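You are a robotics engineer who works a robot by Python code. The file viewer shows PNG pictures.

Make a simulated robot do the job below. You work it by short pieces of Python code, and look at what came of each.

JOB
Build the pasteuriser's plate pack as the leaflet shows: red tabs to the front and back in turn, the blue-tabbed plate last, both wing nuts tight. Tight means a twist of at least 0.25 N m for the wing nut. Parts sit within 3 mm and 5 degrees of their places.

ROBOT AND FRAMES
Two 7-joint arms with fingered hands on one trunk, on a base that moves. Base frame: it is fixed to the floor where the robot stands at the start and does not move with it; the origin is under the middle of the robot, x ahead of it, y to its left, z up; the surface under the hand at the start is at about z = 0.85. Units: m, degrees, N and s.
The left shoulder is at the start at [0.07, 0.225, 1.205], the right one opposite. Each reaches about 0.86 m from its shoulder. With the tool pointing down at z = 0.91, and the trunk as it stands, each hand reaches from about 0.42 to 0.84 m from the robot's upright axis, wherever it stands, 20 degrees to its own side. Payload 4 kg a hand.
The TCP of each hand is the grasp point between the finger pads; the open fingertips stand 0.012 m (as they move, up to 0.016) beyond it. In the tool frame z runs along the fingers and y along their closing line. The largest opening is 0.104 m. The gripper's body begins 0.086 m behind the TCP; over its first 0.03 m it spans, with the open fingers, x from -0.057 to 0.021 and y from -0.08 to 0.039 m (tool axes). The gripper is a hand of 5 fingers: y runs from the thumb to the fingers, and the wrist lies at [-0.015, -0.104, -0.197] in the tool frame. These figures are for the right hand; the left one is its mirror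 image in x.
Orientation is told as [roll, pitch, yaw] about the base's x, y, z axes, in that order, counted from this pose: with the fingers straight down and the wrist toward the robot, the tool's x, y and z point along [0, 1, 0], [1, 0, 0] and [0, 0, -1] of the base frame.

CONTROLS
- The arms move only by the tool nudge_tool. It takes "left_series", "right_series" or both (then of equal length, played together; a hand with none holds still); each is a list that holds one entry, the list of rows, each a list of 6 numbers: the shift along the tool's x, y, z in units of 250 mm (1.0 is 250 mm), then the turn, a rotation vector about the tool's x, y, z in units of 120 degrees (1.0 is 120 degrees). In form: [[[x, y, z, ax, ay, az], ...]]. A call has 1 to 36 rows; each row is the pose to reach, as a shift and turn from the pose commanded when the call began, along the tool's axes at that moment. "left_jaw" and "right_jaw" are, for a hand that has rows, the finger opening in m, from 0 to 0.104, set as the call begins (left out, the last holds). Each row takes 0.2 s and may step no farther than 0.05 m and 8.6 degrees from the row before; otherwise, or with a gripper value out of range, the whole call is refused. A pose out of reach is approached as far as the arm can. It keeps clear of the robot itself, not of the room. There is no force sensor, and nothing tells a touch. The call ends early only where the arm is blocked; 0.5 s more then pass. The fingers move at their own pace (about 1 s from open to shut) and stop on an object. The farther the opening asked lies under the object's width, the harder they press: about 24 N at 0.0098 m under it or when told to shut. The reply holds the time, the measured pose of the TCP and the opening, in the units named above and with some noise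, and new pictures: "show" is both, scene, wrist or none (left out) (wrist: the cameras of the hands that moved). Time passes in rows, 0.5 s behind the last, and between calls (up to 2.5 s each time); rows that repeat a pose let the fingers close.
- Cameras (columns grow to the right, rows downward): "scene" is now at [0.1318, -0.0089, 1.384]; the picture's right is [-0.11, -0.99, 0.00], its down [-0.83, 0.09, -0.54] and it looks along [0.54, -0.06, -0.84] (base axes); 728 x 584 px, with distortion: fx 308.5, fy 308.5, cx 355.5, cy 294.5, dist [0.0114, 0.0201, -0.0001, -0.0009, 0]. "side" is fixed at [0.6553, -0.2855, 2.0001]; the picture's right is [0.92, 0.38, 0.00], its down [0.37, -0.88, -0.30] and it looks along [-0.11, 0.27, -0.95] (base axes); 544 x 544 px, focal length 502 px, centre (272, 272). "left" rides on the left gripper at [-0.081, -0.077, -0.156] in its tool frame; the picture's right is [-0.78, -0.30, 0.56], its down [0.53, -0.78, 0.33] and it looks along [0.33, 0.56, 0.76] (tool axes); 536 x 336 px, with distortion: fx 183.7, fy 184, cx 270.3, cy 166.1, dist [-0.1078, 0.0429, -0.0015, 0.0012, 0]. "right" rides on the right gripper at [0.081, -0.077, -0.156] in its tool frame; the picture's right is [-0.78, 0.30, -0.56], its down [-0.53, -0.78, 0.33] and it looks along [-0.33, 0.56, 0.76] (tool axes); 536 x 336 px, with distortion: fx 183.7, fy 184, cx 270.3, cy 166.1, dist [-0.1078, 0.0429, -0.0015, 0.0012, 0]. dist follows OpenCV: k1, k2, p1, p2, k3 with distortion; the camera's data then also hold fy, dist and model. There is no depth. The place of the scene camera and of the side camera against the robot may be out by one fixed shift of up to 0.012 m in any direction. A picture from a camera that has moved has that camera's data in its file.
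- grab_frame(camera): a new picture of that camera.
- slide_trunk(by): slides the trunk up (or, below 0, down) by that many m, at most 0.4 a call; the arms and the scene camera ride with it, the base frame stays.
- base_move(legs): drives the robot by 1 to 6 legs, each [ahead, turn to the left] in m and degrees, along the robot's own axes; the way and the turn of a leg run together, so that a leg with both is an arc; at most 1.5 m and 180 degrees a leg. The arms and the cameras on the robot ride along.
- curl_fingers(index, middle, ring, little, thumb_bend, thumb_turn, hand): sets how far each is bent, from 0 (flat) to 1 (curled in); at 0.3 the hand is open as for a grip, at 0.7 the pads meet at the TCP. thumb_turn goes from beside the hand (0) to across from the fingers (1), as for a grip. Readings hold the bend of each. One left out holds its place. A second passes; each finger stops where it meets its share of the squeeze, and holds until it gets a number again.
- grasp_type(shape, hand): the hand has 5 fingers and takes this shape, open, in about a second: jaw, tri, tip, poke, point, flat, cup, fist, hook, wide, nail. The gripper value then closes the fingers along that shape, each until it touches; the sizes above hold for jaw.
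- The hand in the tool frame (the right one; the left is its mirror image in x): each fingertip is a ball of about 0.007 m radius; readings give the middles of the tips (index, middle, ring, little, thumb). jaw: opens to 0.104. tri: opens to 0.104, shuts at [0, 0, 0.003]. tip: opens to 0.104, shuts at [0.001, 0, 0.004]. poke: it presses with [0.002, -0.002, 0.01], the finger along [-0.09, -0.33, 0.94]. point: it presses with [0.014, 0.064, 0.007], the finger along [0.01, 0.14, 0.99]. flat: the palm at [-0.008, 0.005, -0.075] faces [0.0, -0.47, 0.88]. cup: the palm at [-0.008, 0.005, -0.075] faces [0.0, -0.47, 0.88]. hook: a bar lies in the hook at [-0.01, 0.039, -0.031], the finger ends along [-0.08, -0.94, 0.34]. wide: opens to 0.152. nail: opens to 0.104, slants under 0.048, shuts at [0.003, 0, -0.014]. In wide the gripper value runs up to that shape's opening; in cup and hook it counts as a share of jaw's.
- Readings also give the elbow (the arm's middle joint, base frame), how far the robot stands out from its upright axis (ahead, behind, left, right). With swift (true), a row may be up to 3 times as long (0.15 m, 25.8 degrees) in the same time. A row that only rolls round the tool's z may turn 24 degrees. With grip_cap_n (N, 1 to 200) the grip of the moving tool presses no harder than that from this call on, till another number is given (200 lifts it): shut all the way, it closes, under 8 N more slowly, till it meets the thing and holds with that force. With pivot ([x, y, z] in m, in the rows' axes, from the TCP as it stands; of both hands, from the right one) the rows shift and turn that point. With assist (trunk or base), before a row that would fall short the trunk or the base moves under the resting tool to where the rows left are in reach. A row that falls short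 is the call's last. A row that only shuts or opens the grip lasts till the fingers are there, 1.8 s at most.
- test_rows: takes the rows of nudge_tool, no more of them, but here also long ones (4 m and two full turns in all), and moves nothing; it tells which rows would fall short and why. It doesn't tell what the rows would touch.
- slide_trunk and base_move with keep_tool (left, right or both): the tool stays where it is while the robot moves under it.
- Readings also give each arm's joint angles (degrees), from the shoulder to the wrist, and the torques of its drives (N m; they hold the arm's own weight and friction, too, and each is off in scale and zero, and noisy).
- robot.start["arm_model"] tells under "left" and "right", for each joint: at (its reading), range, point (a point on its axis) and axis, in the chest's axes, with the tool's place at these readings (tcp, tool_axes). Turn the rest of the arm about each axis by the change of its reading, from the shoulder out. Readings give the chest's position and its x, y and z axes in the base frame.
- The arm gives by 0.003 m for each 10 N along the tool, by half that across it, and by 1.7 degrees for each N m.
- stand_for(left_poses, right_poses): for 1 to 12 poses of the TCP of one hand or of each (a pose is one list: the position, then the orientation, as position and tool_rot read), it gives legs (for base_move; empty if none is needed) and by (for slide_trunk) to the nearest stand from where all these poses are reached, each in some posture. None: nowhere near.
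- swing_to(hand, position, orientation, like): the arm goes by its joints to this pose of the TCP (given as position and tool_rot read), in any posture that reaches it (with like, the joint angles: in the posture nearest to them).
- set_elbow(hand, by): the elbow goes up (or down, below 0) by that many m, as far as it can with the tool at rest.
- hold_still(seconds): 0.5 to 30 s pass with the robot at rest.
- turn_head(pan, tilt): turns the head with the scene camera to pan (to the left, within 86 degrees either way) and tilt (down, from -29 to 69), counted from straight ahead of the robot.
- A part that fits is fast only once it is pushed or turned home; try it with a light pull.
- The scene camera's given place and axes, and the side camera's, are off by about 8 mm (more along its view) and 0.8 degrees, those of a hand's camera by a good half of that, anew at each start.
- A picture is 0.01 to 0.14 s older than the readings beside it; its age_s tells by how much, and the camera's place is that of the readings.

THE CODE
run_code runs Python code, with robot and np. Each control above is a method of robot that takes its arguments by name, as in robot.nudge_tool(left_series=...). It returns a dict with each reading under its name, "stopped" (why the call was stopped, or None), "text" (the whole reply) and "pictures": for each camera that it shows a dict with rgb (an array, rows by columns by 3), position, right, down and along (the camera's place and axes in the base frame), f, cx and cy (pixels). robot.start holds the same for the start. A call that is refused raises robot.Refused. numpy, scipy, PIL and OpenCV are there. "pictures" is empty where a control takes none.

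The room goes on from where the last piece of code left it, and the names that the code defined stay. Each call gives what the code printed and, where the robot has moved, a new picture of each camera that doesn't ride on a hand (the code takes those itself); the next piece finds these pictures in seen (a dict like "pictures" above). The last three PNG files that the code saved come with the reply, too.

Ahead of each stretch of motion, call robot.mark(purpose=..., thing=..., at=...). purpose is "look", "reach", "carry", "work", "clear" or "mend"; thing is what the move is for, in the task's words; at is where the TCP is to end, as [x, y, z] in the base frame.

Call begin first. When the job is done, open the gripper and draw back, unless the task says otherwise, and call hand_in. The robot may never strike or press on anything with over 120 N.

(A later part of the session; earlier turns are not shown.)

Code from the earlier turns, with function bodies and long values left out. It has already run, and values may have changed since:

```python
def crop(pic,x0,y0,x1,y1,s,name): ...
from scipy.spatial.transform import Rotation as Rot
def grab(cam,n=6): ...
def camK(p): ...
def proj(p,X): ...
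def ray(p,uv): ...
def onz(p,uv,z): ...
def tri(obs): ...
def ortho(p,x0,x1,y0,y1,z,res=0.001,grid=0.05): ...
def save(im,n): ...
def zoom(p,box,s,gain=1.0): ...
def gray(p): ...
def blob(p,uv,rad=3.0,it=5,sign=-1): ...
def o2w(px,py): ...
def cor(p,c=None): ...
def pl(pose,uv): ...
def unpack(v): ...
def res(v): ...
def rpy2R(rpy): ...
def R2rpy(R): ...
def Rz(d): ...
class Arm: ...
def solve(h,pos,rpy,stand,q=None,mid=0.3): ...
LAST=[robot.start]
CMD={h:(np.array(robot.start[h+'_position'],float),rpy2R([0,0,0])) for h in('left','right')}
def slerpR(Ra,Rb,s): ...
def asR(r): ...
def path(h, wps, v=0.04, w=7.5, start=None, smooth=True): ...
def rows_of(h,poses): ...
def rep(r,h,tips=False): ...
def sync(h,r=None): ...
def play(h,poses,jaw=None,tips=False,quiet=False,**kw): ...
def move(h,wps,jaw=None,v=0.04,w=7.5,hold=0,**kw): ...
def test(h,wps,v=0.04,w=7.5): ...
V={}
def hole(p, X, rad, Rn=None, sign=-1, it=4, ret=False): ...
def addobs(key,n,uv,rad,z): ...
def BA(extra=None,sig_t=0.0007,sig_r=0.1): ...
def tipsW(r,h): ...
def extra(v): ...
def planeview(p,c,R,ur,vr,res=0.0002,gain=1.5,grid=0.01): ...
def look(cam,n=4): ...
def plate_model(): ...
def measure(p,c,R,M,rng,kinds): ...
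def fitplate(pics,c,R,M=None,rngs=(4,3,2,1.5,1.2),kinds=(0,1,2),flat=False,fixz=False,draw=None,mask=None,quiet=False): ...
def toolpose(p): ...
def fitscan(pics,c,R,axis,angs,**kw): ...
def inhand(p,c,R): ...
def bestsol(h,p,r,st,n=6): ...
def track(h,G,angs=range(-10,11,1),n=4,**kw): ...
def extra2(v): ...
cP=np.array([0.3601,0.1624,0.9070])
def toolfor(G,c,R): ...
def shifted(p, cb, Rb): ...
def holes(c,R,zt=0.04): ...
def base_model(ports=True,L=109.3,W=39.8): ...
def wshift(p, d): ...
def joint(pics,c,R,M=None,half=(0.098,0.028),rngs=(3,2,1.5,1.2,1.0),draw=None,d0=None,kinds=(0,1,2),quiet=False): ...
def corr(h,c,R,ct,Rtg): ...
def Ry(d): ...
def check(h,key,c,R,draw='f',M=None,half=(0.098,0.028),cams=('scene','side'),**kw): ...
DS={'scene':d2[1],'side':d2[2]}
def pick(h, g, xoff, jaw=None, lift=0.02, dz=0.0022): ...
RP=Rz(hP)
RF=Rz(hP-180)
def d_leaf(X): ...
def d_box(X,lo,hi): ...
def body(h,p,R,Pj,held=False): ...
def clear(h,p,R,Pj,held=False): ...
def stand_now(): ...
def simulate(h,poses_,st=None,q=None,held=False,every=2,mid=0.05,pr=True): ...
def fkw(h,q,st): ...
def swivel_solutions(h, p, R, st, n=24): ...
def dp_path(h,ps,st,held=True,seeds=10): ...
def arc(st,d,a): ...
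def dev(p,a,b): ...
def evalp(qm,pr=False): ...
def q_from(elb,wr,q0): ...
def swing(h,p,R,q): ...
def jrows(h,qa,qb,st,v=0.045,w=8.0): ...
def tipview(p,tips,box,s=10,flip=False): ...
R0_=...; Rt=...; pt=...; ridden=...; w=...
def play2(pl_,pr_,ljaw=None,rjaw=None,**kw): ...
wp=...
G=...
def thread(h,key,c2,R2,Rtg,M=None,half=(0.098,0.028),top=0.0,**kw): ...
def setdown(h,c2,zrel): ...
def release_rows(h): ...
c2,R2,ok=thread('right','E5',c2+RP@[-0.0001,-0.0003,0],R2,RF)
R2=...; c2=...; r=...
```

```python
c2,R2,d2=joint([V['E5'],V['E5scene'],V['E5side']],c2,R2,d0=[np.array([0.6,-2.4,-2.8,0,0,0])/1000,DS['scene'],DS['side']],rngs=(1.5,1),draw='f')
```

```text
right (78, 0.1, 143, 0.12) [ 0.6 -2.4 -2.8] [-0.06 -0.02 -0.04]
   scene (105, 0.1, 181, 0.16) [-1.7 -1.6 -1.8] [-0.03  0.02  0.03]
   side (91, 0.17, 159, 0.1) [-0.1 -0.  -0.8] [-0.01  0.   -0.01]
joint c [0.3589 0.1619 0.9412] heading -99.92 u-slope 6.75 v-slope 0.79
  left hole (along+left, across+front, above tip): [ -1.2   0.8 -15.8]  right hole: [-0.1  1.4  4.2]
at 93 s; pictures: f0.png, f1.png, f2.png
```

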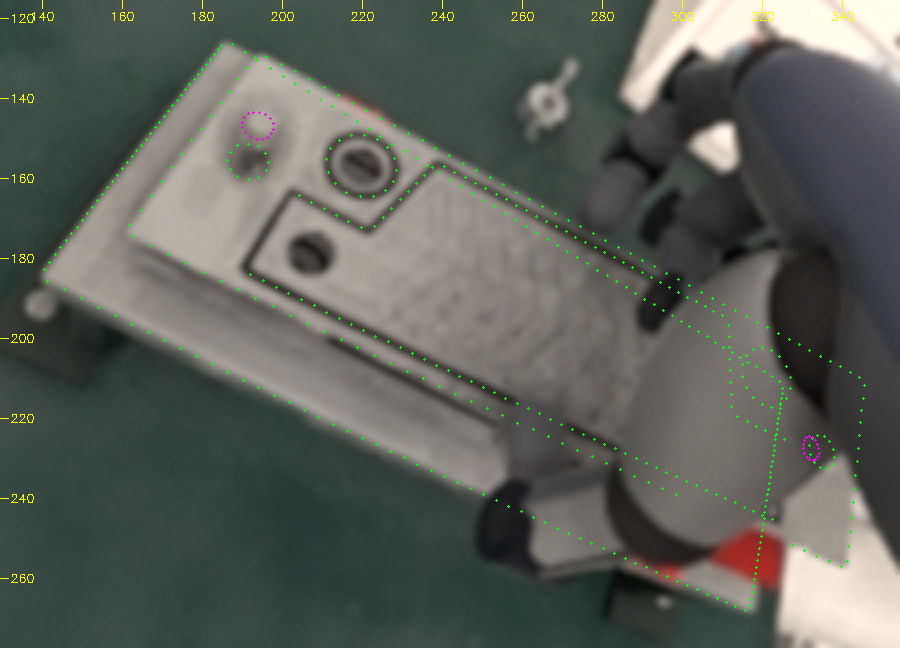

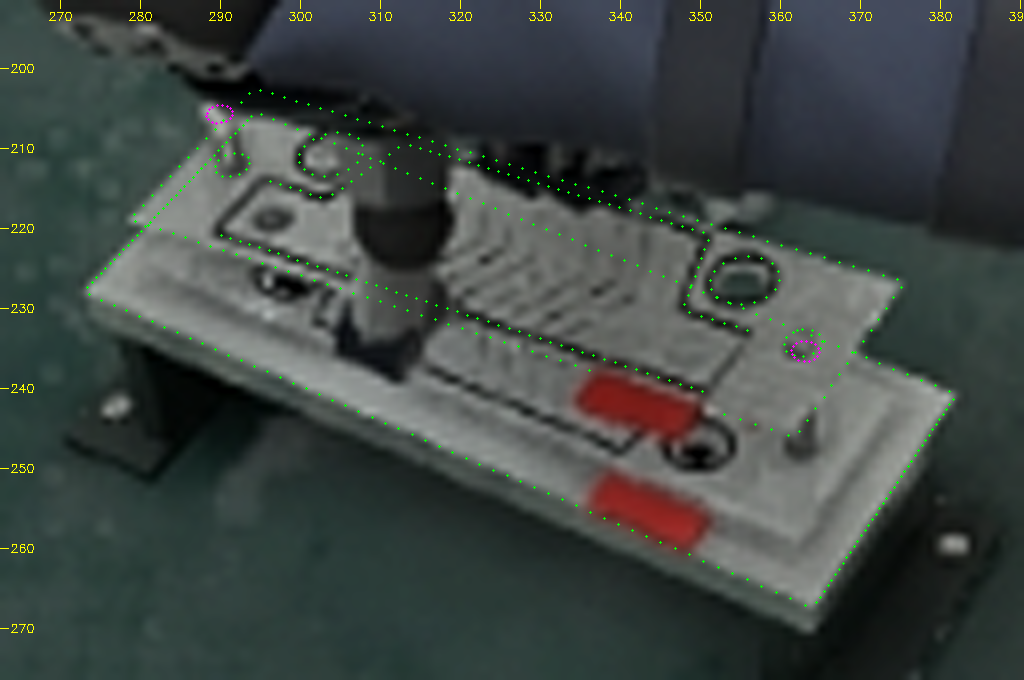

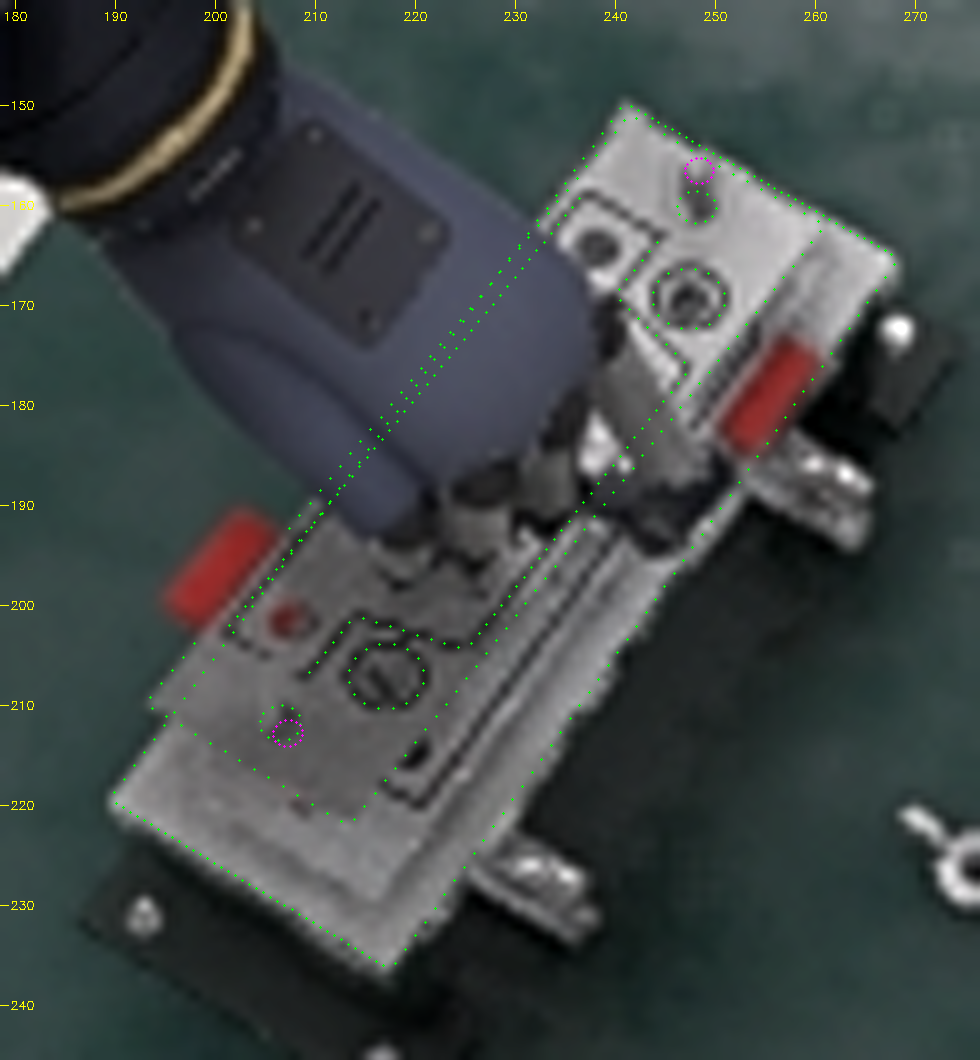

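```python
robot.mark(purpose='mend',thing='third red-tabbed plate, one end on the rod tip',at=[0.36,0.164,0.937])
ct=cP+RP@[-0.0002,0.0,0]+[0,0,c2[2]-cP[2]]
pa_=corr('right',c2,R2,ct,RF@Ry(-6.7));pb_=corr('right',c2,R2,ct-[0,0,0.001],RF@Ry(-0.5))
r=play('right',[pa_,pa_]+path('right',[pb_],start=pa_,w=2),tips=True)
c2,R2=check('right','E5',ct,RF@Ry(-2),draw=None)
```

```text
t 94.8 right pos [0.3608 0.1648 0.9402] rot [9.3, 0.5, -9.8] gap 0.0502 err mm [-0.4 -0.6  1.8] deg [ 0.   0.2 -0.2] stopped None
   q [70.8, 11.8, -78.1, 88.7, 33.2, -99.3, 106.1] elbow [0.278, -0.17, 1.1039] chest [-0.1809, -0.0832, 1.2052] tq [15.09, -2.7, 10.17, 4.97, -0.44, 0.49, -0.17]
   bend [0.59, 1.0, 1.0, 1.0, 0.39, 1.0] tips [[0.0023, 0.0312, -0.0118], [-0.0092, -0.0027, -0.0577], [-0.0256, -0.0033, -0.0648], [-0.0379, -0.0052, -0.0701], [0.0015, -0.0324, -0.0119]]
joint c [0.3607 0.1626 0.9388] heading -99.77 u-slope -2.99 v-slope -0.41
  left hole (along+left, across+front, above tip): [ 0.1 -0.7 -3.7]  right hole: [  0.4  -0.5 -12.6]
   right (53, 0.17, 150, 0.1) [ 1.4 -2.  -1.9] [-0.06 -0.06 -0.03]
   scene (110, 0.1, 184, 0.1) [-1.7 -1.7 -1.9] [-0.05  0.01 -0.03]
   side (71, 0.29, 184, 0.1) [ 0.2  0.5 -0.7] [-0.01  0.01 -0.01]
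joint c [0.3602 0.1629 0.9396] heading -99.81 u-slope -2.91 v-slope -0.72
  left hole (along+left, across+front, above tip): [ 0.4 -0.2 -3.1]  right hole: [  0.7   0.1 -11.7]
at 95 s; pictures: scene, side
```

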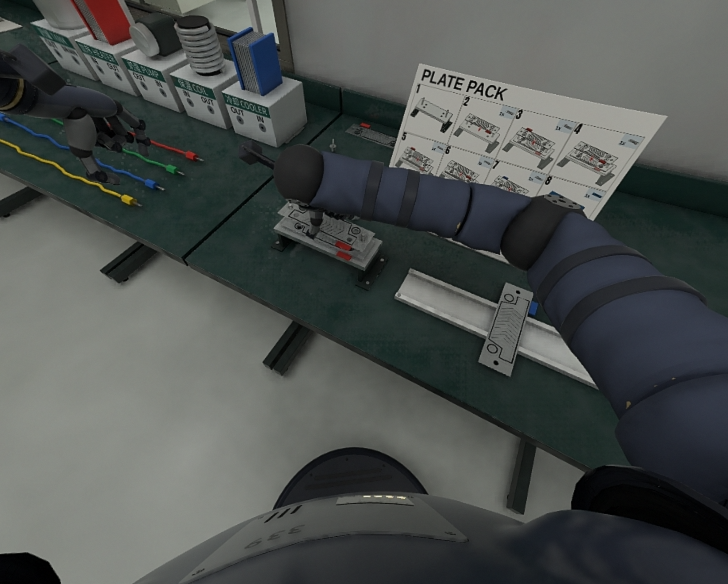

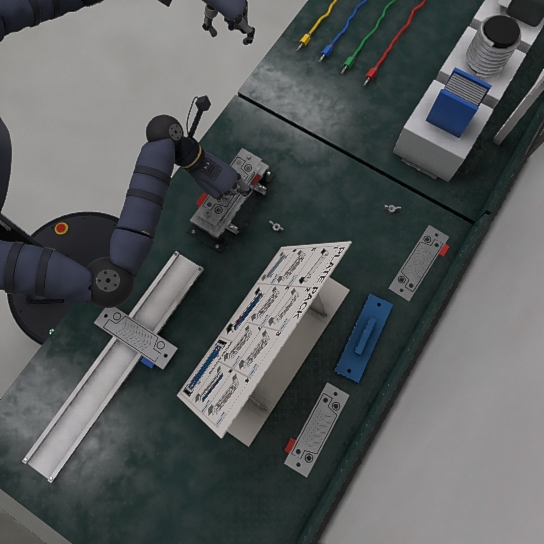

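```python
robot.mark(purpose='carry',thing='third red-tabbed plate',at=[0.36,0.164,0.914])
pa_=corr('right',c2,R2,cP+[0,0,0.024],RF);r=move('right',[(pa_[0],pa_[1],0.004),(pa_[0]-[0,0,0.0135],None,0.007)])
V['E6']=look('right');c2,R2=fitplate([V['E6']],cP+[0,0,0.0105],RF);holes(c2,R2,0)
robot.mark(purpose='clear',thing='third red-tabbed plate',at=[0.31,-0.28,1.03])
ps=release_rows('right');ps+=path('right',[((0.36,0.08,1.0),(0,0,-3)),((0.36,-0.1,1.02),(0,0,10)),((0.33,-0.3,1.03),(0,0,25))],start=ps[-1],v=0.045)
t=robot.test_rows(right_series=[rows_of('right',ps)]);print(t['text'][:200])
if 'every row is in reach' in t['text'] and abs(c2[2]-0.9175)<0.004:
    r=play('right',ps,jaw=0.06,tips=True)
    V['E6s']=look('scene');V['E6d']=look('side')
    c2,R2,_=joint([V['E6s'],V['E6d']],cP+[0,0,0.0075],RF,d0=[DS['scene'],DS['side']])
    save(zoom(V['E6s'],(260,185,400,295),8,1.6),'a.png')
```

```text
t 96.0 right pos [0.3597 0.1629 0.9166] rot [6.3, -0.3, -9.7] gap 0.0502 err mm [-1.3 -1.9  0.4] deg [-0.1  0.1 -0.2] stopped None
   q [69.7, 10.2, -80.1, 85.9, 31.8, -99.3, 105.3] elbow [0.2742, -0.1634, 1.0924] chest [-0.1808, -0.0831, 1.2052] tq [15.68, -3.05, 9.18, 5.02, -0.44, 0.5, -0.2]
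fit n [144] med px 0.12 c [0.3579 0.1628 0.9175] heading -100.22 u-slope 0.24 v-slope 0.62
  left hole (along+left, across+front, above tip): [ 0.1  1.5 10.2]  right hole: [ 0.1  3.  10.9]
every row is in reach
right fingertips at the last pose, as now bent (base frame): [[0.356, -0.286, 1.042], [0.331, -0.31, 1.088], [0.336, -0.327, 1.095], [0.34, -0.337, 1.1], [0.299, -0.313, 1.042]]
t 100.5 right pos [ 0.3274 -0.3005  1.032 ] rot [0.3, -0.3, 25.1] gap 0.06 err mm [-2.6 -0.5  2. ] deg [ 0.4 -0.1  0.1] stopped None
   q [78.2, 110.5, -74.6, 134.9, 78.5, -56.7, 30.2] elbow [0.0248, -0.5836, 1.2241] chest [-0.1815, -0.085, 1.1998] tq [1.63, -0.7, 9.45, 1.46, -0.19, 1.01, -0.27]
   bend [0.5, 0.93, 0.95, 0.96, 0.38, 1.0] tips [[-0.0003, 0.0369, -0.0052], [-0.0085, -0.0034, -0.0467], [-0.0253, -0.0071, -0.0547], [-0.0371, -0.0081, -0.0616], [-0.0003, -0.0386, -0.0059]]
   scene (166, 0.1, 231, 0.18) [-1.4 -1.6 -2.4] [ 0.01  0.04 -0.07]
   side (161, 0.1, 249, 0.1) [-0.1  0.5 -1.3] [-0.02 -0.   -0.01]
joint c [0.3595 0.162  0.915 ] heading -99.68 u-slope 0.14 v-slope -0.15
  left hole (along+left, across+front, above tip): [ -0.5   0.6 -32.2]  right hole: [ -0.5   0.5 -31.7]
at 101 s; pictures: scene, side, a.png
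```

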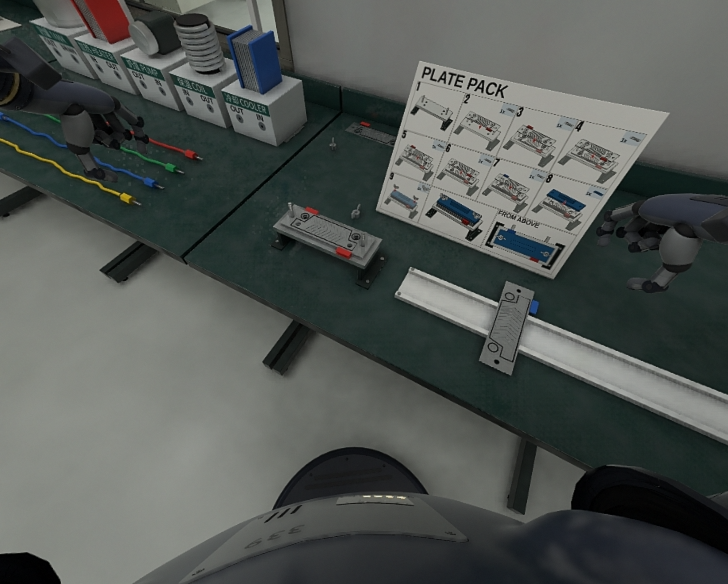

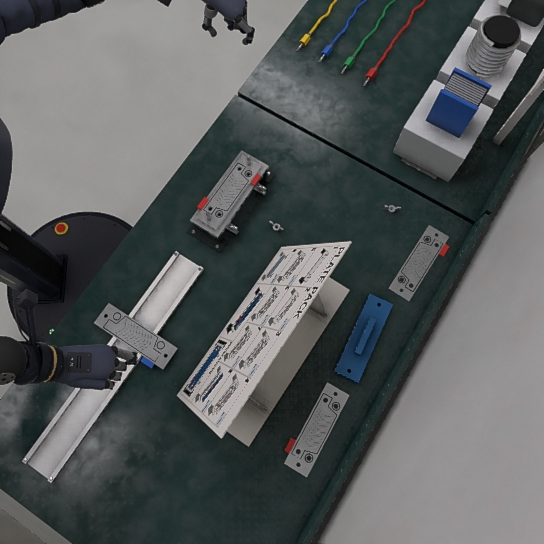

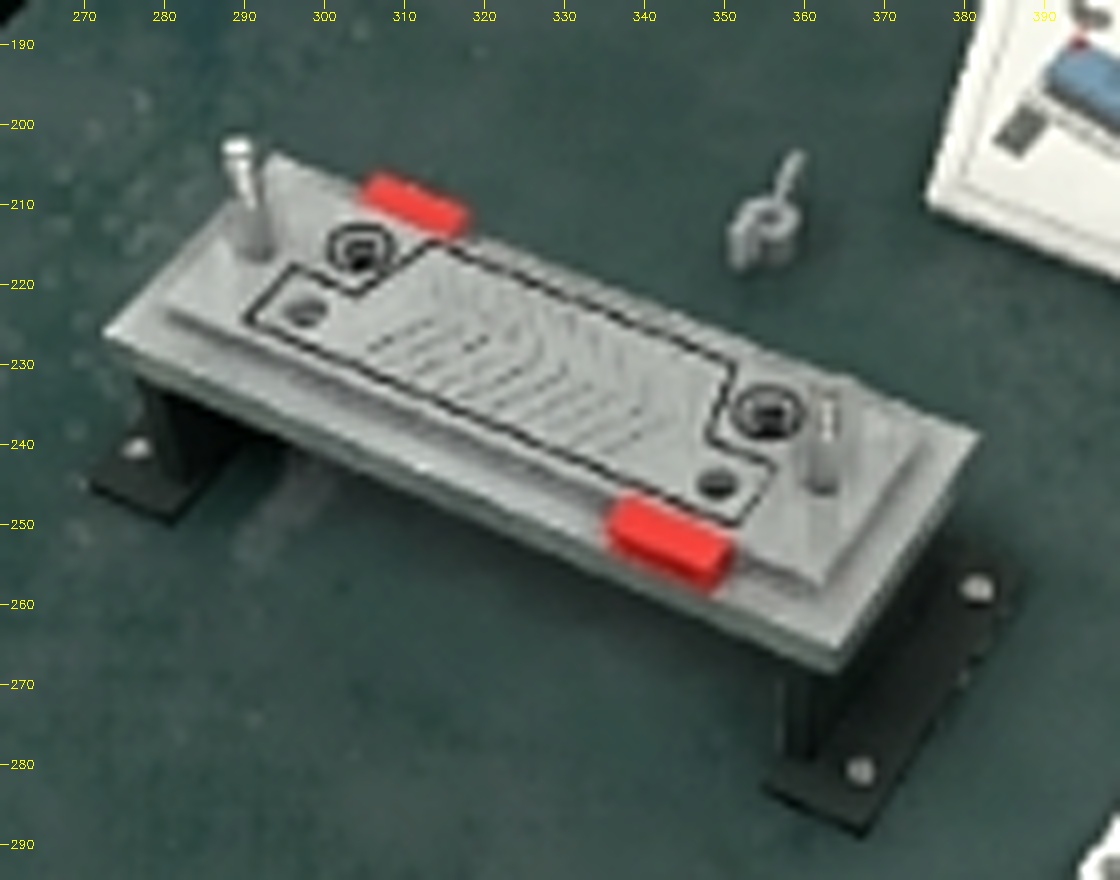

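```python
st0=stand_now();print(st0)
wp0=[((0.42,0.33,1.06),(0,0,-8))]
q0,w=simulate('left',path('left',wp0),every=9);test('left',wp0)
for leg in([0.2,-50],[0.21,-48]):
    q=q0
    for s in np.linspace(0.1,1,10):
        stx=arc(st0,leg[0]*s,leg[1]*s);q,e,Pj,m=solve('left',wp0[0][0],wp0[0][1],stx,q,mid=0.01)
    print(leg,np.round(stx,3),np.degrees(q).round(),e)
    wpC=[((0.62,0.29,1.03),(0,0,-10)),((0.78,0.22,0.94),(0,0,-11)),((0.838,0.192,0.875),(0,0,-11.7)),((0.838,0.192,0.843),None)]
    q,w=simulate('left',path('left',wpC,0.045,start=(np.array(wp0[0][0]),rpy2R(wp0[0][1]))),st=stx,q=q,mid=0.01,every=3);print(np.degrees(q).round())
```

```text
(-0.1815, -0.085, np.float64(24.940401776750893), 1.1998)
0 [0.278 0.422 1.068] [0. 0. 3.] err 0.000 marg 30(j6) elb [-0.1   0.44  1.11] {'leaf': (426, 'hand1'), 'wall': (609, 'hand1'), 'cooler': (365, 'hand1')}
5 [0.42 0.33 1.06] [ 0.  0. -8.] err 0.000 marg 44(j6) elb [0.02 0.38 1.17] {'leaf': (274, 'hand1'), 'wall': (453, 'hand1'), 'cooler': (261, 'hand1')}
every row is in reach
left fingertips at the last pose, as now bent (base frame): [[0.456, 0.326, 1.067], [0.418, 0.339, 1.11], [0.416, 0.356, 1.117], [0.417, 0.368, 1.124], [0.382, 0.336, 1.068]]
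[0.2, -50] [ 1.200e-02 -8.500e-02 -2.506e+01  1.200e+00] [ 86. 147. -78. 129. 100. -59.  -1.] 0.004440635672682147
0 [0.46  0.322 1.054] [ 0.  0. -8.] err 0.000 marg 7(j2) elb [0.05 0.4  1.22] {'leaf': (248, 'hand1'), 'wall': (412, 'hand1'), 'cooler': (233, 'hand1')}
3 [0.58  0.298 1.036] [  0.   0. -10.] err 0.000 marg 30(j2) elb [0.18 0.42 1.22] {'leaf': (197, 'hand1'), 'wall': (290, 'hand1'), 'cooler': (160, 'hand8')}
6 [0.684 0.262 0.994] [  0.   0. -10.] err 0.000 marg 49(j4) elb [0.29 0.4  1.21] {'leaf': (120, 'hand17'), 'wall': (181, 'hand1'), 'cooler': (148, 'hand10')}
9 [0.78 0.22 0.94] [  0.   0. -11.] err 0.000 marg 67(j3) elb [0.38 0.34 1.18] {'leaf': (58, 'hand17'), 'wall': (80, 'hand1'), 'cooler': (157, 'hand10')}
12 [0.838 0.192 0.875] [  0.   0. -12.] err 0.000 marg 47(j4) elb [0.44 0.27 1.14] {'leaf': (93, 'hand17'), 'wall': (3, 'hand1'), 'cooler': (170, 'hand13')}
13 [0.838 0.192 0.843] [  0.   0. -12.] err 0.000 marg 43(j4) elb [0.44 0.26 1.12] {'leaf': (106, 'hand17'), 'wall': (3, 'hand1'), 'cooler': (164, 'hand15')}
[ 64.  59. -76.  45.  88. -38.  -2.]
[0.21, -48] [ 2.200e-02 -8.200e-02 -2.306e+01  1.200e+00] [ 82. 147. -77. 131. 101. -55.  -0.] 0.0006881130430752935
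0 [0.46  0.322 1.054] [ 0.  0. -8.] err 0.000 marg 8(j2) elb [0.05 0.4  1.24] {'leaf': (248, 'hand1'), 'wall': (412, 'hand1'), 'cooler': (233, 'hand1')}
3 [0.58  0.298 1.036] [  0.   0. -10.] err 0.000 marg 30(j4) elb [0.18 0.43 1.23] {'leaf': (197, 'hand1'), 'wall': (290, 'hand1'), 'cooler': (160, 'hand8')}
6 [0.684 0.262 0.994] [  0.   0. -10.] err 0.000 marg 47(j4) elb [0.29 0.41 1.21] {'leaf': (120, 'hand17'), 'wall': (181, 'hand1'), 'cooler': (148, 'hand10')}
9 [0.78 0.22 0.94] [  0.   0. -11.] err 0.000 marg 66(j6) elb [0.39 0.35 1.17] {'leaf': (58, 'hand17'), 'wall': (80, 'hand1'), 'cooler': (157, 'hand10')}
12 [0.838 0.192 0.875] [  0.   0. -12.] err 0.000 marg 50(j4) elb [0.44 0.28 1.13] {'leaf': (93, 'hand17'), 'wall': (3, 'hand1'), 'cooler': (170, 'hand13')}
13 [0.838 0.192 0.843] [  0.   0. -12.] err 0.000 marg 46(j4) elb [0.44 0.27 1.12] {'leaf': (106, 'hand17'), 'wall': (3, 'hand1'), 'cooler': (164, 'hand15')}
[ 63.  57. -72.  48.  82. -39.   2.]
at 101 s; pictures: scene, side
```

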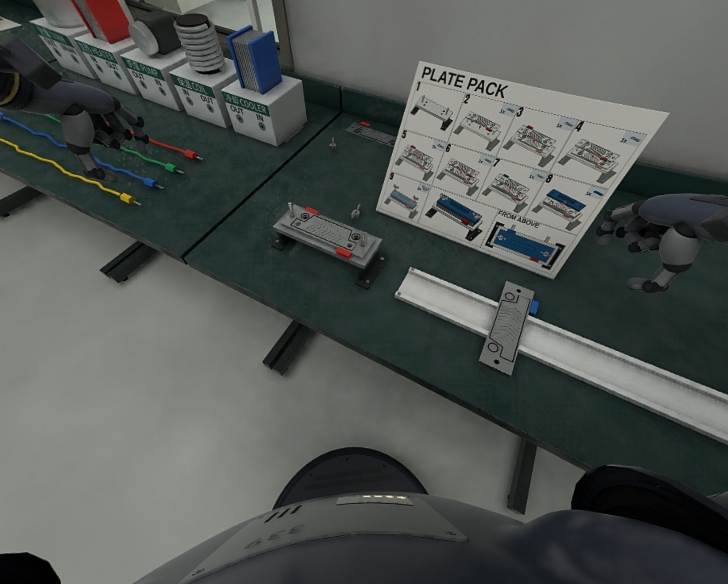

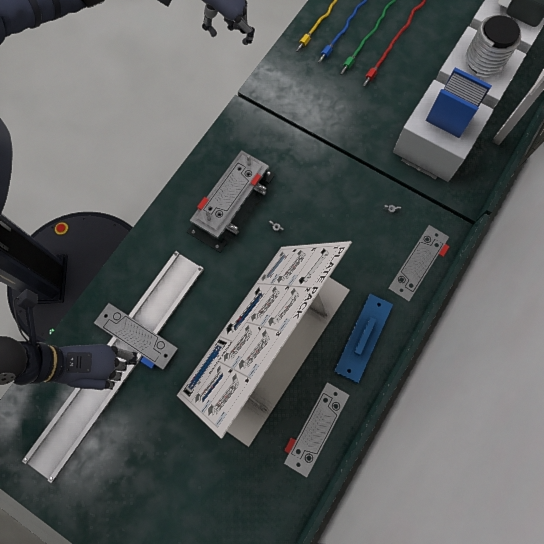

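```python
def onplane(p,uv,X0,n):
    c,v=ray(cor(p),uv);return c+v*(((X0-c)@n)/(v@n))[:,None]
for ks,kh,uvs in(('B3s','B3',[(255.2,256),(256,261),(255.7,264)]),('B9s','B9',[(258.4,256),(258.3,261),(257,266)])):
    pt,Rt=toolpose(V[kh]);print(((onplane(V[ks],uvs,pt,Rt[:,0])-pt)@Rt).round(3))
robot.mark(purpose='reach',thing='fourth red-tabbed plate',at=[0.836,0.192,0.845])
wp0=[((0.46,0.29,1.05),(0,0,-8))]
t=robot.test_rows(left_series=[rows_of('left',path('left',wp0))]);print(t['text'][:100])
if 'every row is in reach' in t['text']:
    r=move('left',wp0,v=0.045)
    r=robot.base_move(legs=[[0.2,-49]],keep_tool='left');LAST[0]=r;print(r['robot x, y, heading'],r['stopped'])
    ridden('right');rep(r,'left');rep(r,'right')
    V['C0']=look('left');V['C0d']=look('side');V['C0s']=look('scene')
    cC,RC=fitplate([V['C0d']],[0.839,0.1945,0.8492],Rz(78.3),flat=True,fixz=True)
    save(zoom(V['C0'],(0,0,536,336),3,1.3),'a.png')
```

```text
[[-0.     0.061 -0.04 ]
 [ 0.     0.058 -0.023]
 [ 0.     0.054 -0.013]]
[[ 0.     0.065 -0.049]
 [ 0.     0.06  -0.032]
 [ 0.     0.052 -0.015]]
every row is in reach
left fingertips at the last pose, as now bent (base frame): [[0.496, 0.286, 1.
t 102.4 left pos [0.4585 0.2908 1.0518] rot [0.1, -0.3, -8.0] gap 0.06 err mm [-1.5  0.8  1.8] deg [ 0.1 -0.3  0. ] stopped None
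   q [76.5, 7.9, -41.4, 50.2, 50.2, -76.3, -5.7] elbow [0.0674, 0.3131, 1.1365] chest [-0.1823, -0.0839, 1.1994] tq [20.83, -1.1, 3.25, 4.08, 0.0, 0.87, -0.03]
[-0.0773, -0.0586, -1.7] None
t 107.0 left pos [0.4592 0.2897 1.0531] rot [0.1, 0.0, -8.3] gap 0.06 err mm [-0.8 -0.3  3.1] deg [ 0.1 -0.  -0.3] stopped None
   q [38.9, 63.3, -16.1, 111.5, 63.6, -86.4, 20.9] elbow [0.1246, 0.4467, 1.0941] chest [-0.0757, -0.0631, 1.2015] tq [10.86, 7.71, 5.61, 0.83, -0.2, 0.84, -0.07]
t 107.0 right pos [ 0.283  -0.4872  1.0317] rot [0.1, -0.1, -2.0] gap 0.06 err mm [ 0.5 -0.6  1.7] deg [ 0.1 -0.1 -0.1] stopped None
   q [77.2, 110.3, -74.2, 134.9, 78.0, -56.5, 30.8] elbow [-0.1161, -0.6016, 1.2279] chest [-0.0757, -0.0631, 1.2015] tq [1.77, 0.41, 9.21, 1.77, -0.12, 1.21, -0.31]
fit n [265] med px 0.10 c [0.8391 0.1945 0.8492] heading 78.33 u-slope 0.00 v-slope -0.00
at 107 s; pictures: scene, side, a.png
```

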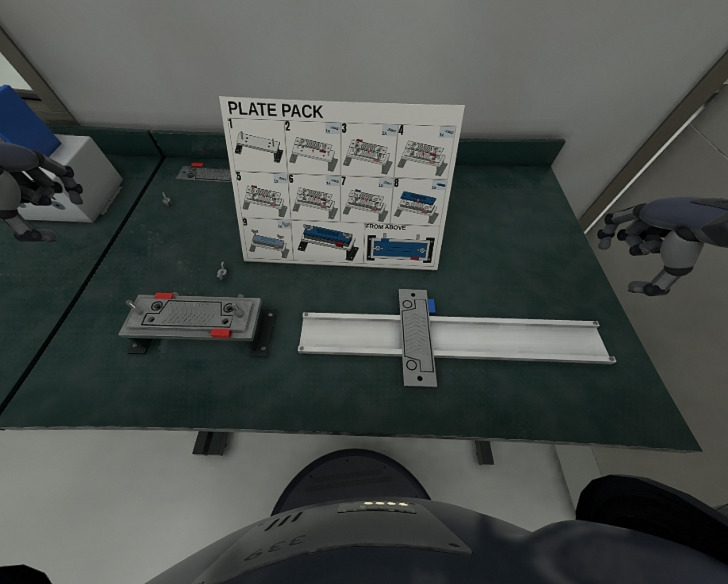

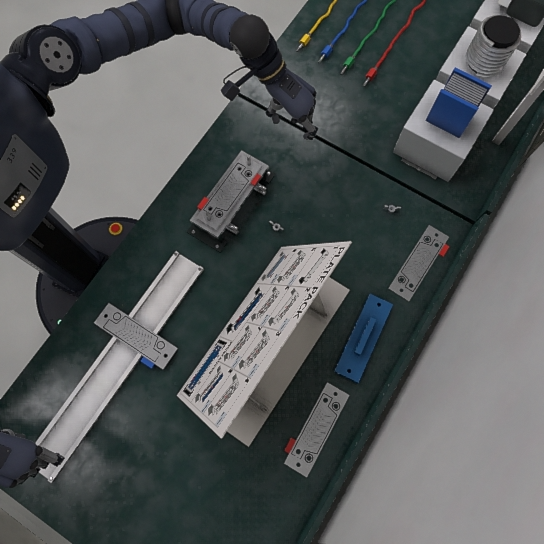

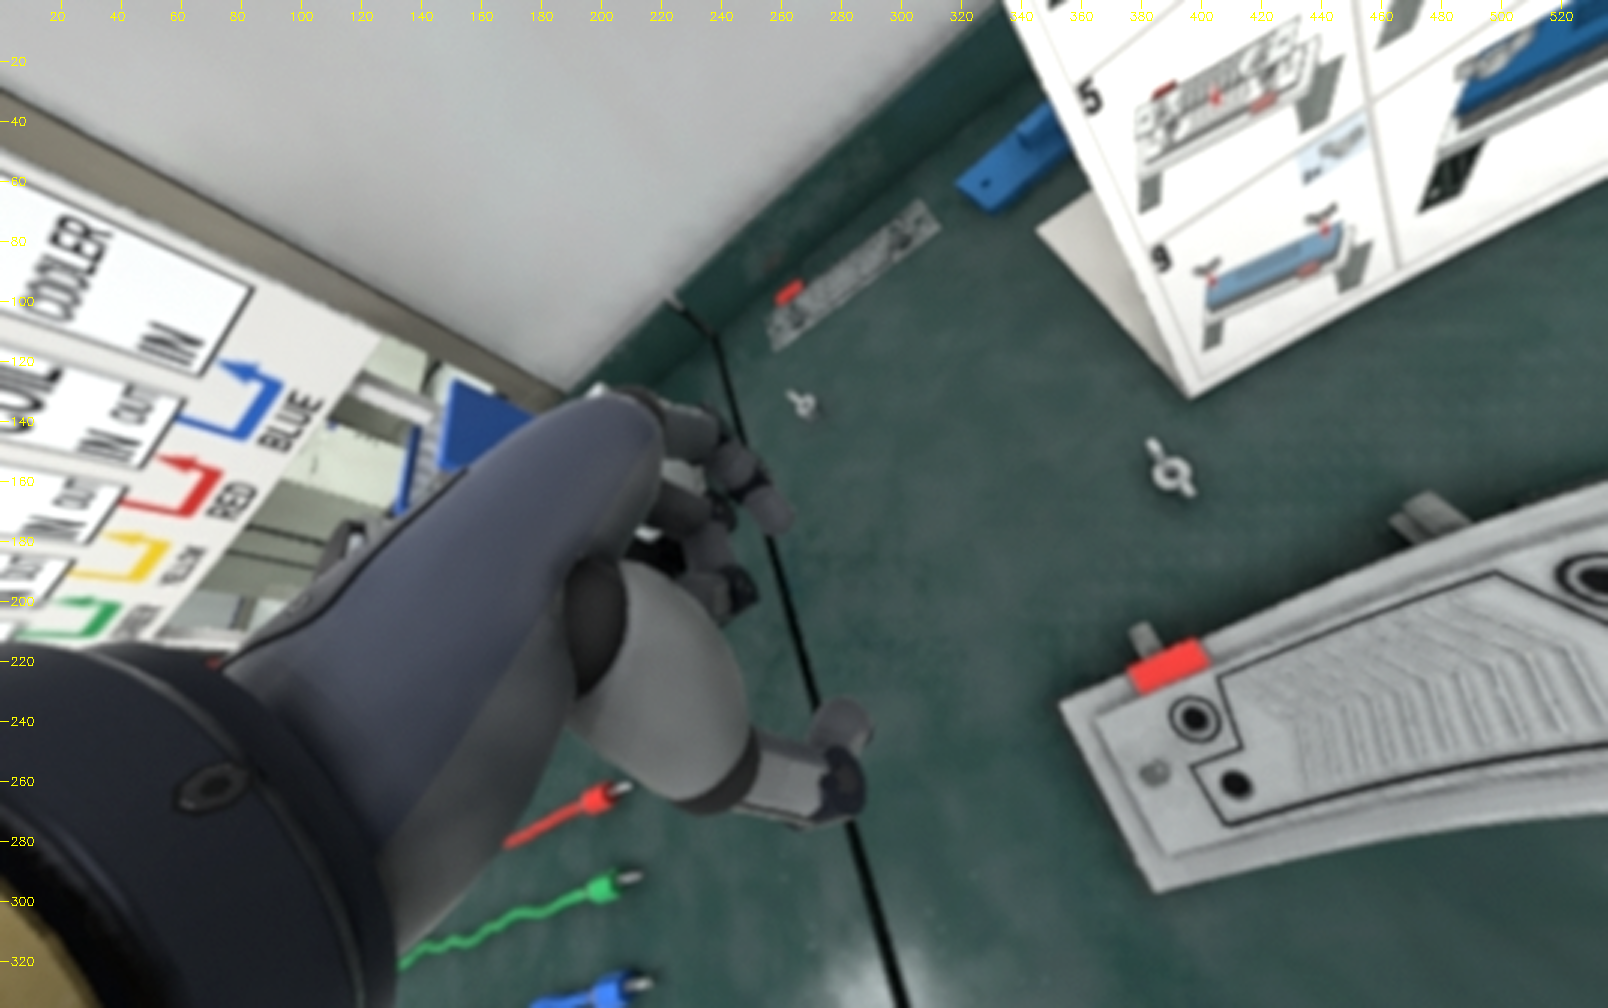

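```python
import inspect
for k in ['scene','side','left']:
    V[k]=look(k)
from PIL import Image
for k in ['scene','side','left']:
    im=V[k]['rgb']
    im=np.clip(im,0,255).astype(np.uint8)
    Image.fromarray(im).resize((im.shape[1]*2,im.shape[0]*2),Image.LANCZOS).save(f'{k}_now.png')
```

```text
at 107 s; pictures: scene_now.png, side_now.png, left_now.png
```

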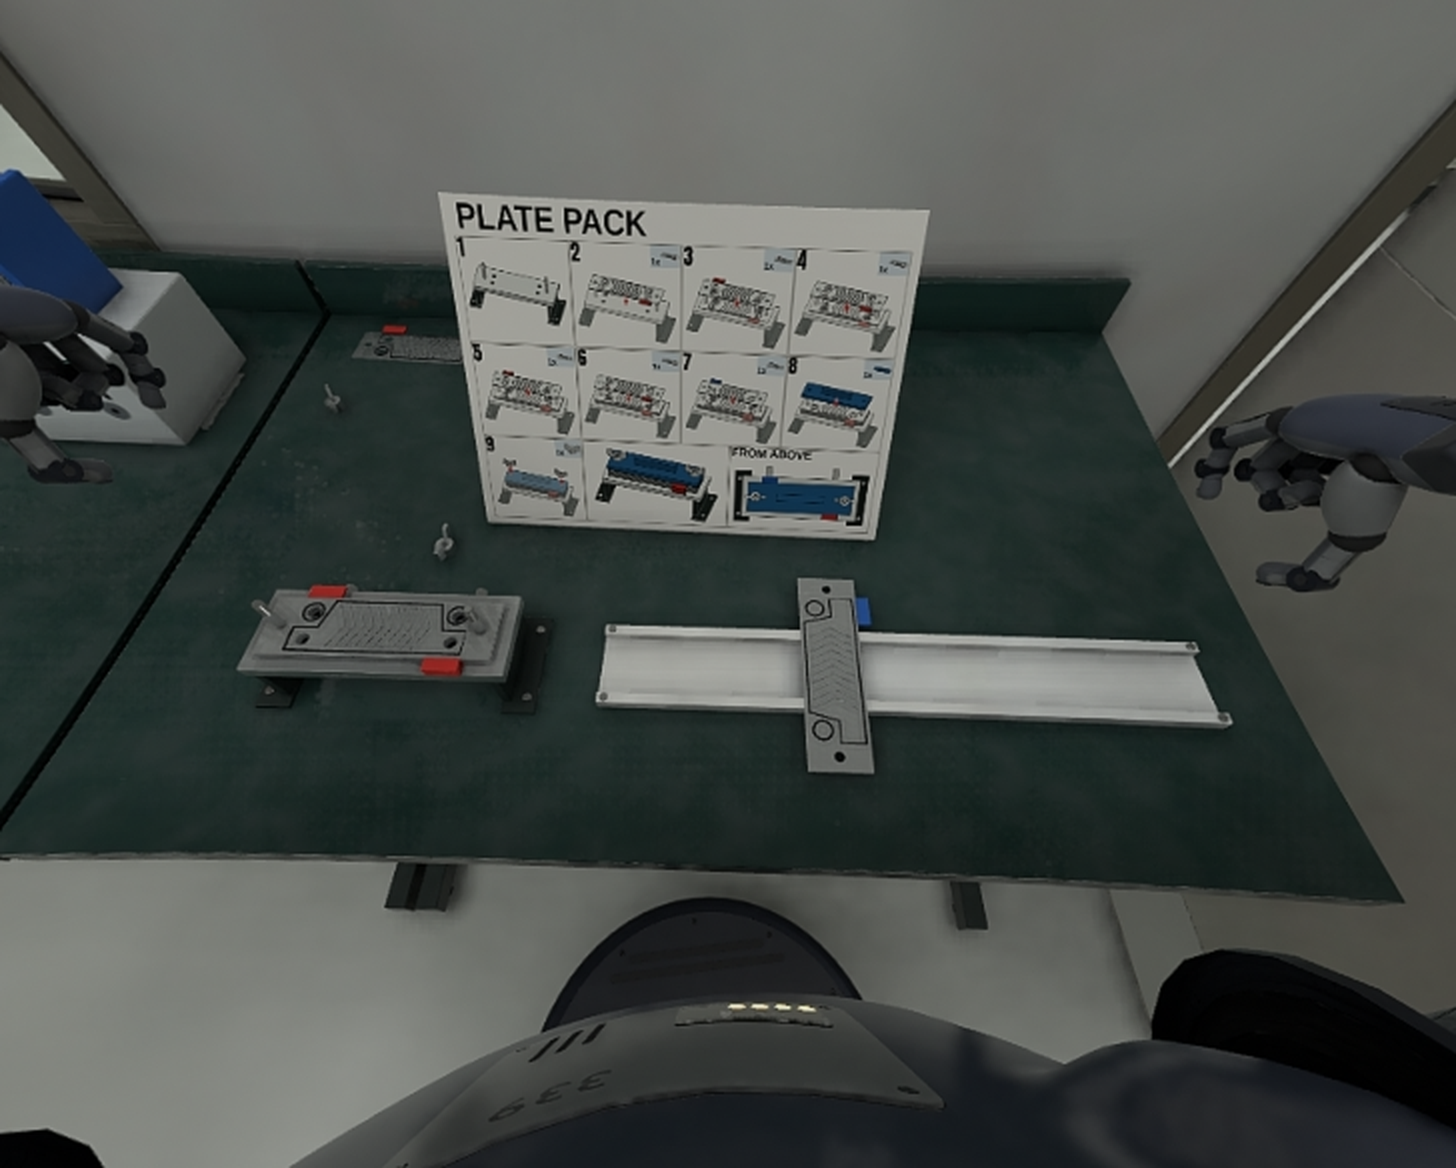

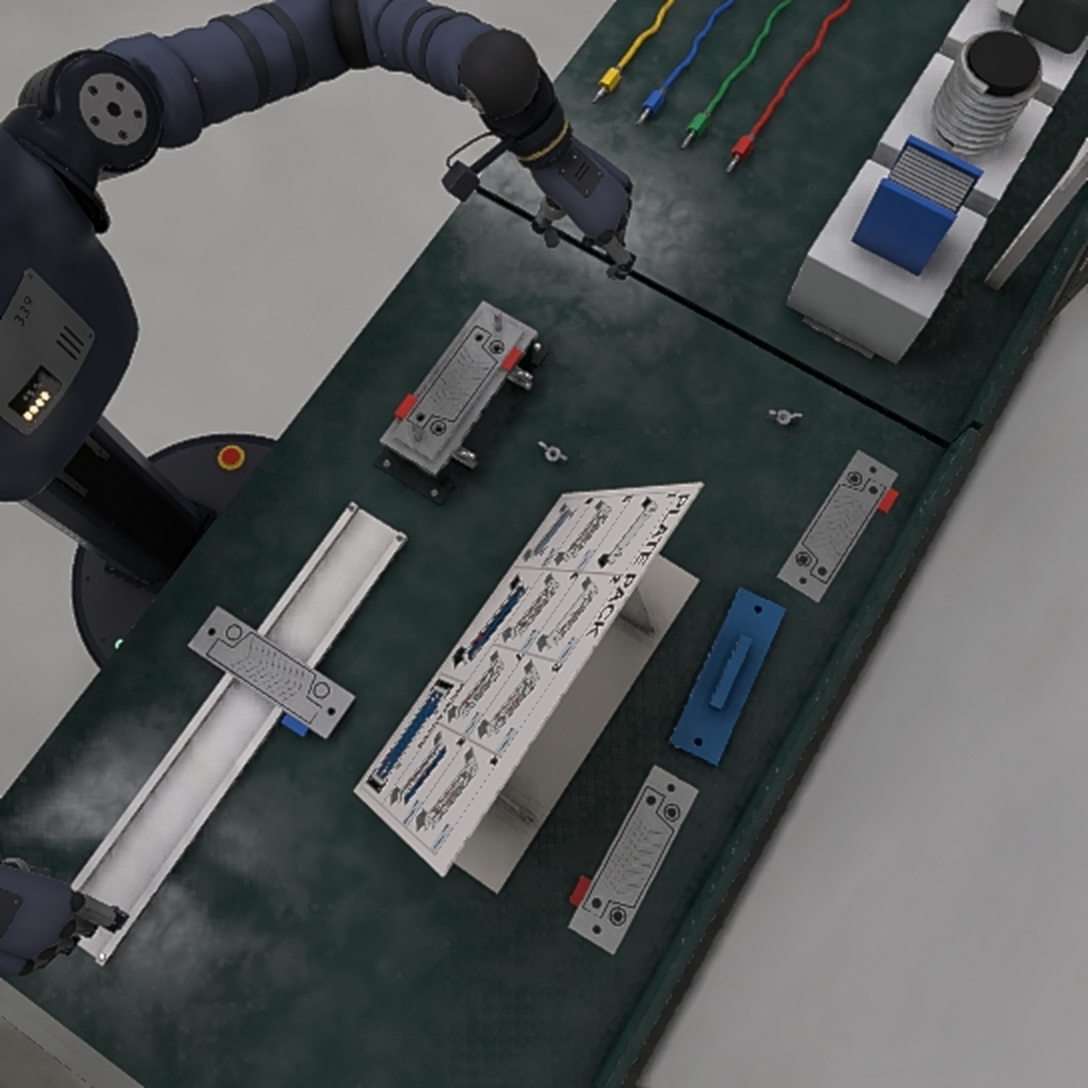

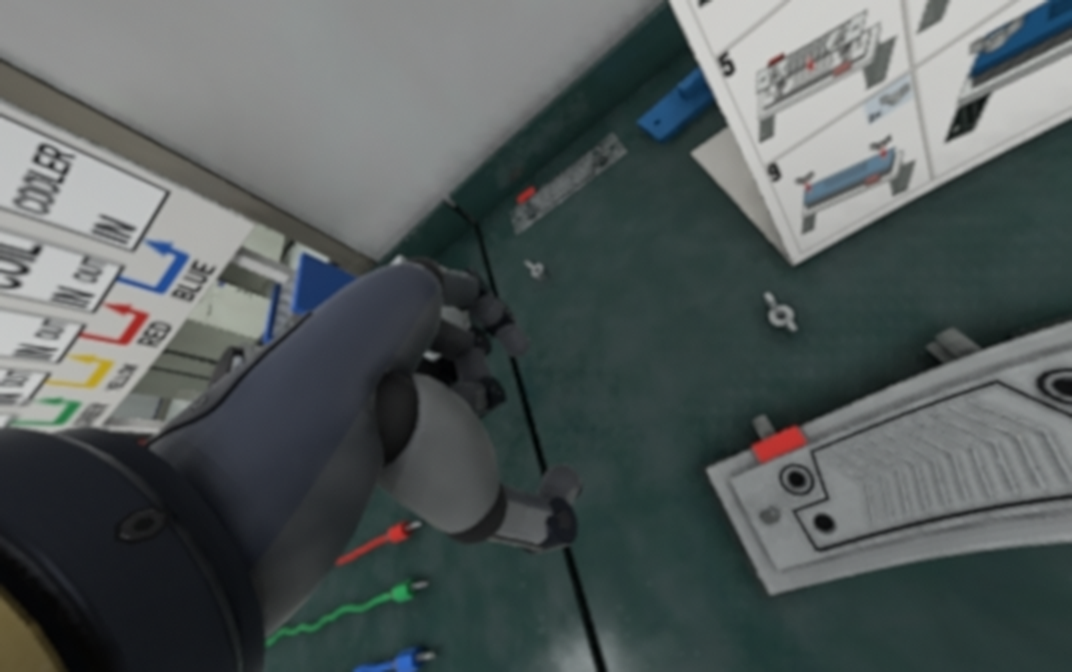

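```python
st=stand_now();print(st)
Ry_=rpy2R([0,0,-11.7])
ps=path('left',[((0.62,0.29,1.03),Ry_)])
q,w=simulate('left',ps,st)
for f in np.linspace(0,1,5):
    s2=arc(st,0.092*f,-23*f)
    q,e,Pj,m=solve('left',ps[-1][0],ps[-1][1],s2,q,mid=0.05);print(np.round(s2,3),'err %.3f'%e,m.round(),clear('left',ps[-1][0],ps[-1][1],Pj))
ps2=path('left',[((0.78,0.22,0.94),Ry_),((0.836,0.194,0.875),Ry_),((0.836,0.194,0.846),Ry_)],start=ps[-1])
q2,w=simulate('left',ps2,s2,q)
# right hand riding
pr_=np.array(LAST[0]['right_position']);rel=Rz(-st[2])@(pr_-[st[0],st[1],0]);print('right after',Rz(s2[2])@rel+[s2[0],s2[1],0])
```

```text
(-0.0757, -0.0631, np.float64(-1.8394823142472583), 1.2015)
0 [0.492 0.29  1.046] [ 0.  0. -9.] err 0.000 marg 32(j6) elb [0.14 0.44 1.11] {'leaf': (206, 'hand1'), 'wall': (375, 'hand1'), 'cooler': (225, 'hand10')}
2 [0.556 0.29  1.038] [  0.   0. -10.] err 0.000 marg 38(j6) elb [0.18 0.42 1.12] {'leaf': (190, 'hand1'), 'wall': (312, 'hand1'), 'cooler': (182, 'hand8')}
4 [0.62 0.29 1.03] [  0.   0. -12.] err 0.000 marg 42(j6) elb [0.23 0.39 1.13] {'leaf': (188, 'hand6'), 'wall': (249, 'hand1'), 'cooler': (144, 'hand8')}
[-0.076 -0.063 -1.839  1.202] err 0.000 [ 99.  72.  96.  68.  98.  44. 168.] {'leaf': (188, 'hand6'), 'wall': (249, 'hand1'), 'cooler': (144, 'hand8')}
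[-0.053 -0.065 -7.589  1.202] err 0.000 [105.  84.  98.  61.  94.  45. 163.] {'leaf': (188, 'hand6'), 'wall': (249, 'hand1'), 'cooler': (144, 'hand8')}
[ -0.03   -0.069 -13.339   1.202] err 0.000 [113.  68. 100.  52.  87.  50. 159.] {'leaf': (188, 'hand6'), 'wall': (249, 'hand1'), 'cooler': (144, 'hand8')}
[-8.0000e-03 -7.6000e-02 -1.9089e+01  1.2020e+00] err 0.000 [115.  50.  98.  44.  78.  62. 158.] {'leaf': (188, 'hand6'), 'wall': (249, 'hand1'), 'cooler': (144, 'hand8')}
[ 1.3000e-02 -8.4000e-02 -2.4839e+01  1.2020e+00] err 0.000 [116.  33.  86.  39.  68.  73. 161.] {'leaf': (188, 'hand6'), 'wall': (249, 'hand1'), 'cooler': (144, 'hand8')}
0 [0.652 0.276 1.012] [  0.   0. -12.] err 0.000 marg 40(j2) elb [0.26 0.4  1.26] {'leaf': (156, 'hand17'), 'wall': (215, 'hand1'), 'cooler': (146, 'hand8')}
2 [0.716 0.248 0.976] [  0.   0. -12.] err 0.000 marg 55(j4) elb [0.32 0.38 1.2 ] {'leaf': (92, 'hand17'), 'wall': (147, 'hand1'), 'cooler': (149, 'hand10')}
4 [0.78 0.22 0.94] [  0.   0. -12.] err 0.000 marg 62(j6) elb [0.38 0.34 1.15] {'leaf': (59, 'hand17'), 'wall': (80, 'hand1'), 'cooler': (157, 'hand8')}
6 [0.817 0.203 0.897] [  0.   0. -12.] err 0.000 marg 56(j4) elb [0.41 0.3  1.12] {'leaf': (75, 'hand17'), 'wall': (25, 'hand1'), 'cooler': (163, 'hand13')}
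8 [0.836 0.194 0.846] [  0.   0. -12.] err 0.000 marg 44(j4) elb [0.43 0.26 1.09] {'leaf': (104, 'hand17'), 'wall': (5, 'hand1'), 'cooler': (163, 'hand15')}
right after [ 0.17769403 -0.6147254   1.0317    ]
at 107 s; pictures: none, as the robot has not moved
```

```python
robot.mark(purpose='reach',thing='fourth red-tabbed plate',at=[0.836,0.194,0.846])
r=move('left',[((0.62,0.29,1.03),Ry_)])
r=robot.base_move(legs=[[0.09,-23]],keep_tool='left');LAST[0]=r;print(r['stopped'],r['text'][-400:]);rep(r,'left');rep(r,'right')
```

```text
t 108.4 left pos [0.6206 0.2895 1.0322] rot [0.1, 0.5, -11.9] gap 0.06 err mm [ 0.6 -0.5  2.2] deg [ 0.2  0.5 -0.2] stopped None
   q [62.4, 40.8, -30.0, 70.3, 53.3, -81.0, -1.2] elbow [0.242, 0.3608, 1.0969] chest [-0.0754, -0.0633, 1.2015] tq [16.98, 3.86, 4.39, 3.18, -0.03, 0.9, 0.01]
None int torques: [1.85, -0.14, 9.12, 0.81, 0.02, 1.0, -0.3]
right_elbow: [-0.1825, -0.5864, 1.2298]
trunk travel left (down, up): [-0.698, 0.242]
robot x, y, heading: [-0.03, -0.073, -14.0]
stands out: [0.604, 0.27, 0.601, 0.609]
chest position: [-0.0247, -0.0697, 1.203]
chest axes: [[0.9694, -0.2454, 0.0001], [0.2454, 0.9694, 0.0], [-0.0001, 0.0001, 1.0]]
head pan, tilt: [-6.4, 57.1]
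cut short: leg 1
t 111.1 left pos [0.6203 0.2912 1.0334] rot [0.1, 0.0, -11.8] gap 0.06 err mm [0.3 1.2 3.4] deg [ 0.1 -0.  -0.1] stopped None
   q [30.8, 71.1, -10.2, 93.8, 67.9, -75.7, 9.2] elbow [0.244, 0.4128, 1.1178] chest [-0.0247, -0.0697, 1.203] tq [9.95, 10.33, 5.86, 1.13, -0.09, 0.87, -0.01]
t 111.1 right pos [ 0.2325 -0.56    1.031 ] rot [0.2, 0.1, -14.4] gap 0.06 err mm [-50.  -73.4   1. ] deg [  0.2   0.1 -12.5] stopped None
   q [76.4, 110.3, -73.9, 134.9, 77.8, -56.2, 31.0] elbow [-0.1825, -0.5864, 1.2298] chest [-0.0247, -0.0697, 1.203] tq [1.85, -0.14, 9.12, 0.81, 0.02, 1.0, -0.3]
at 111 s; pictures: scene, side
```

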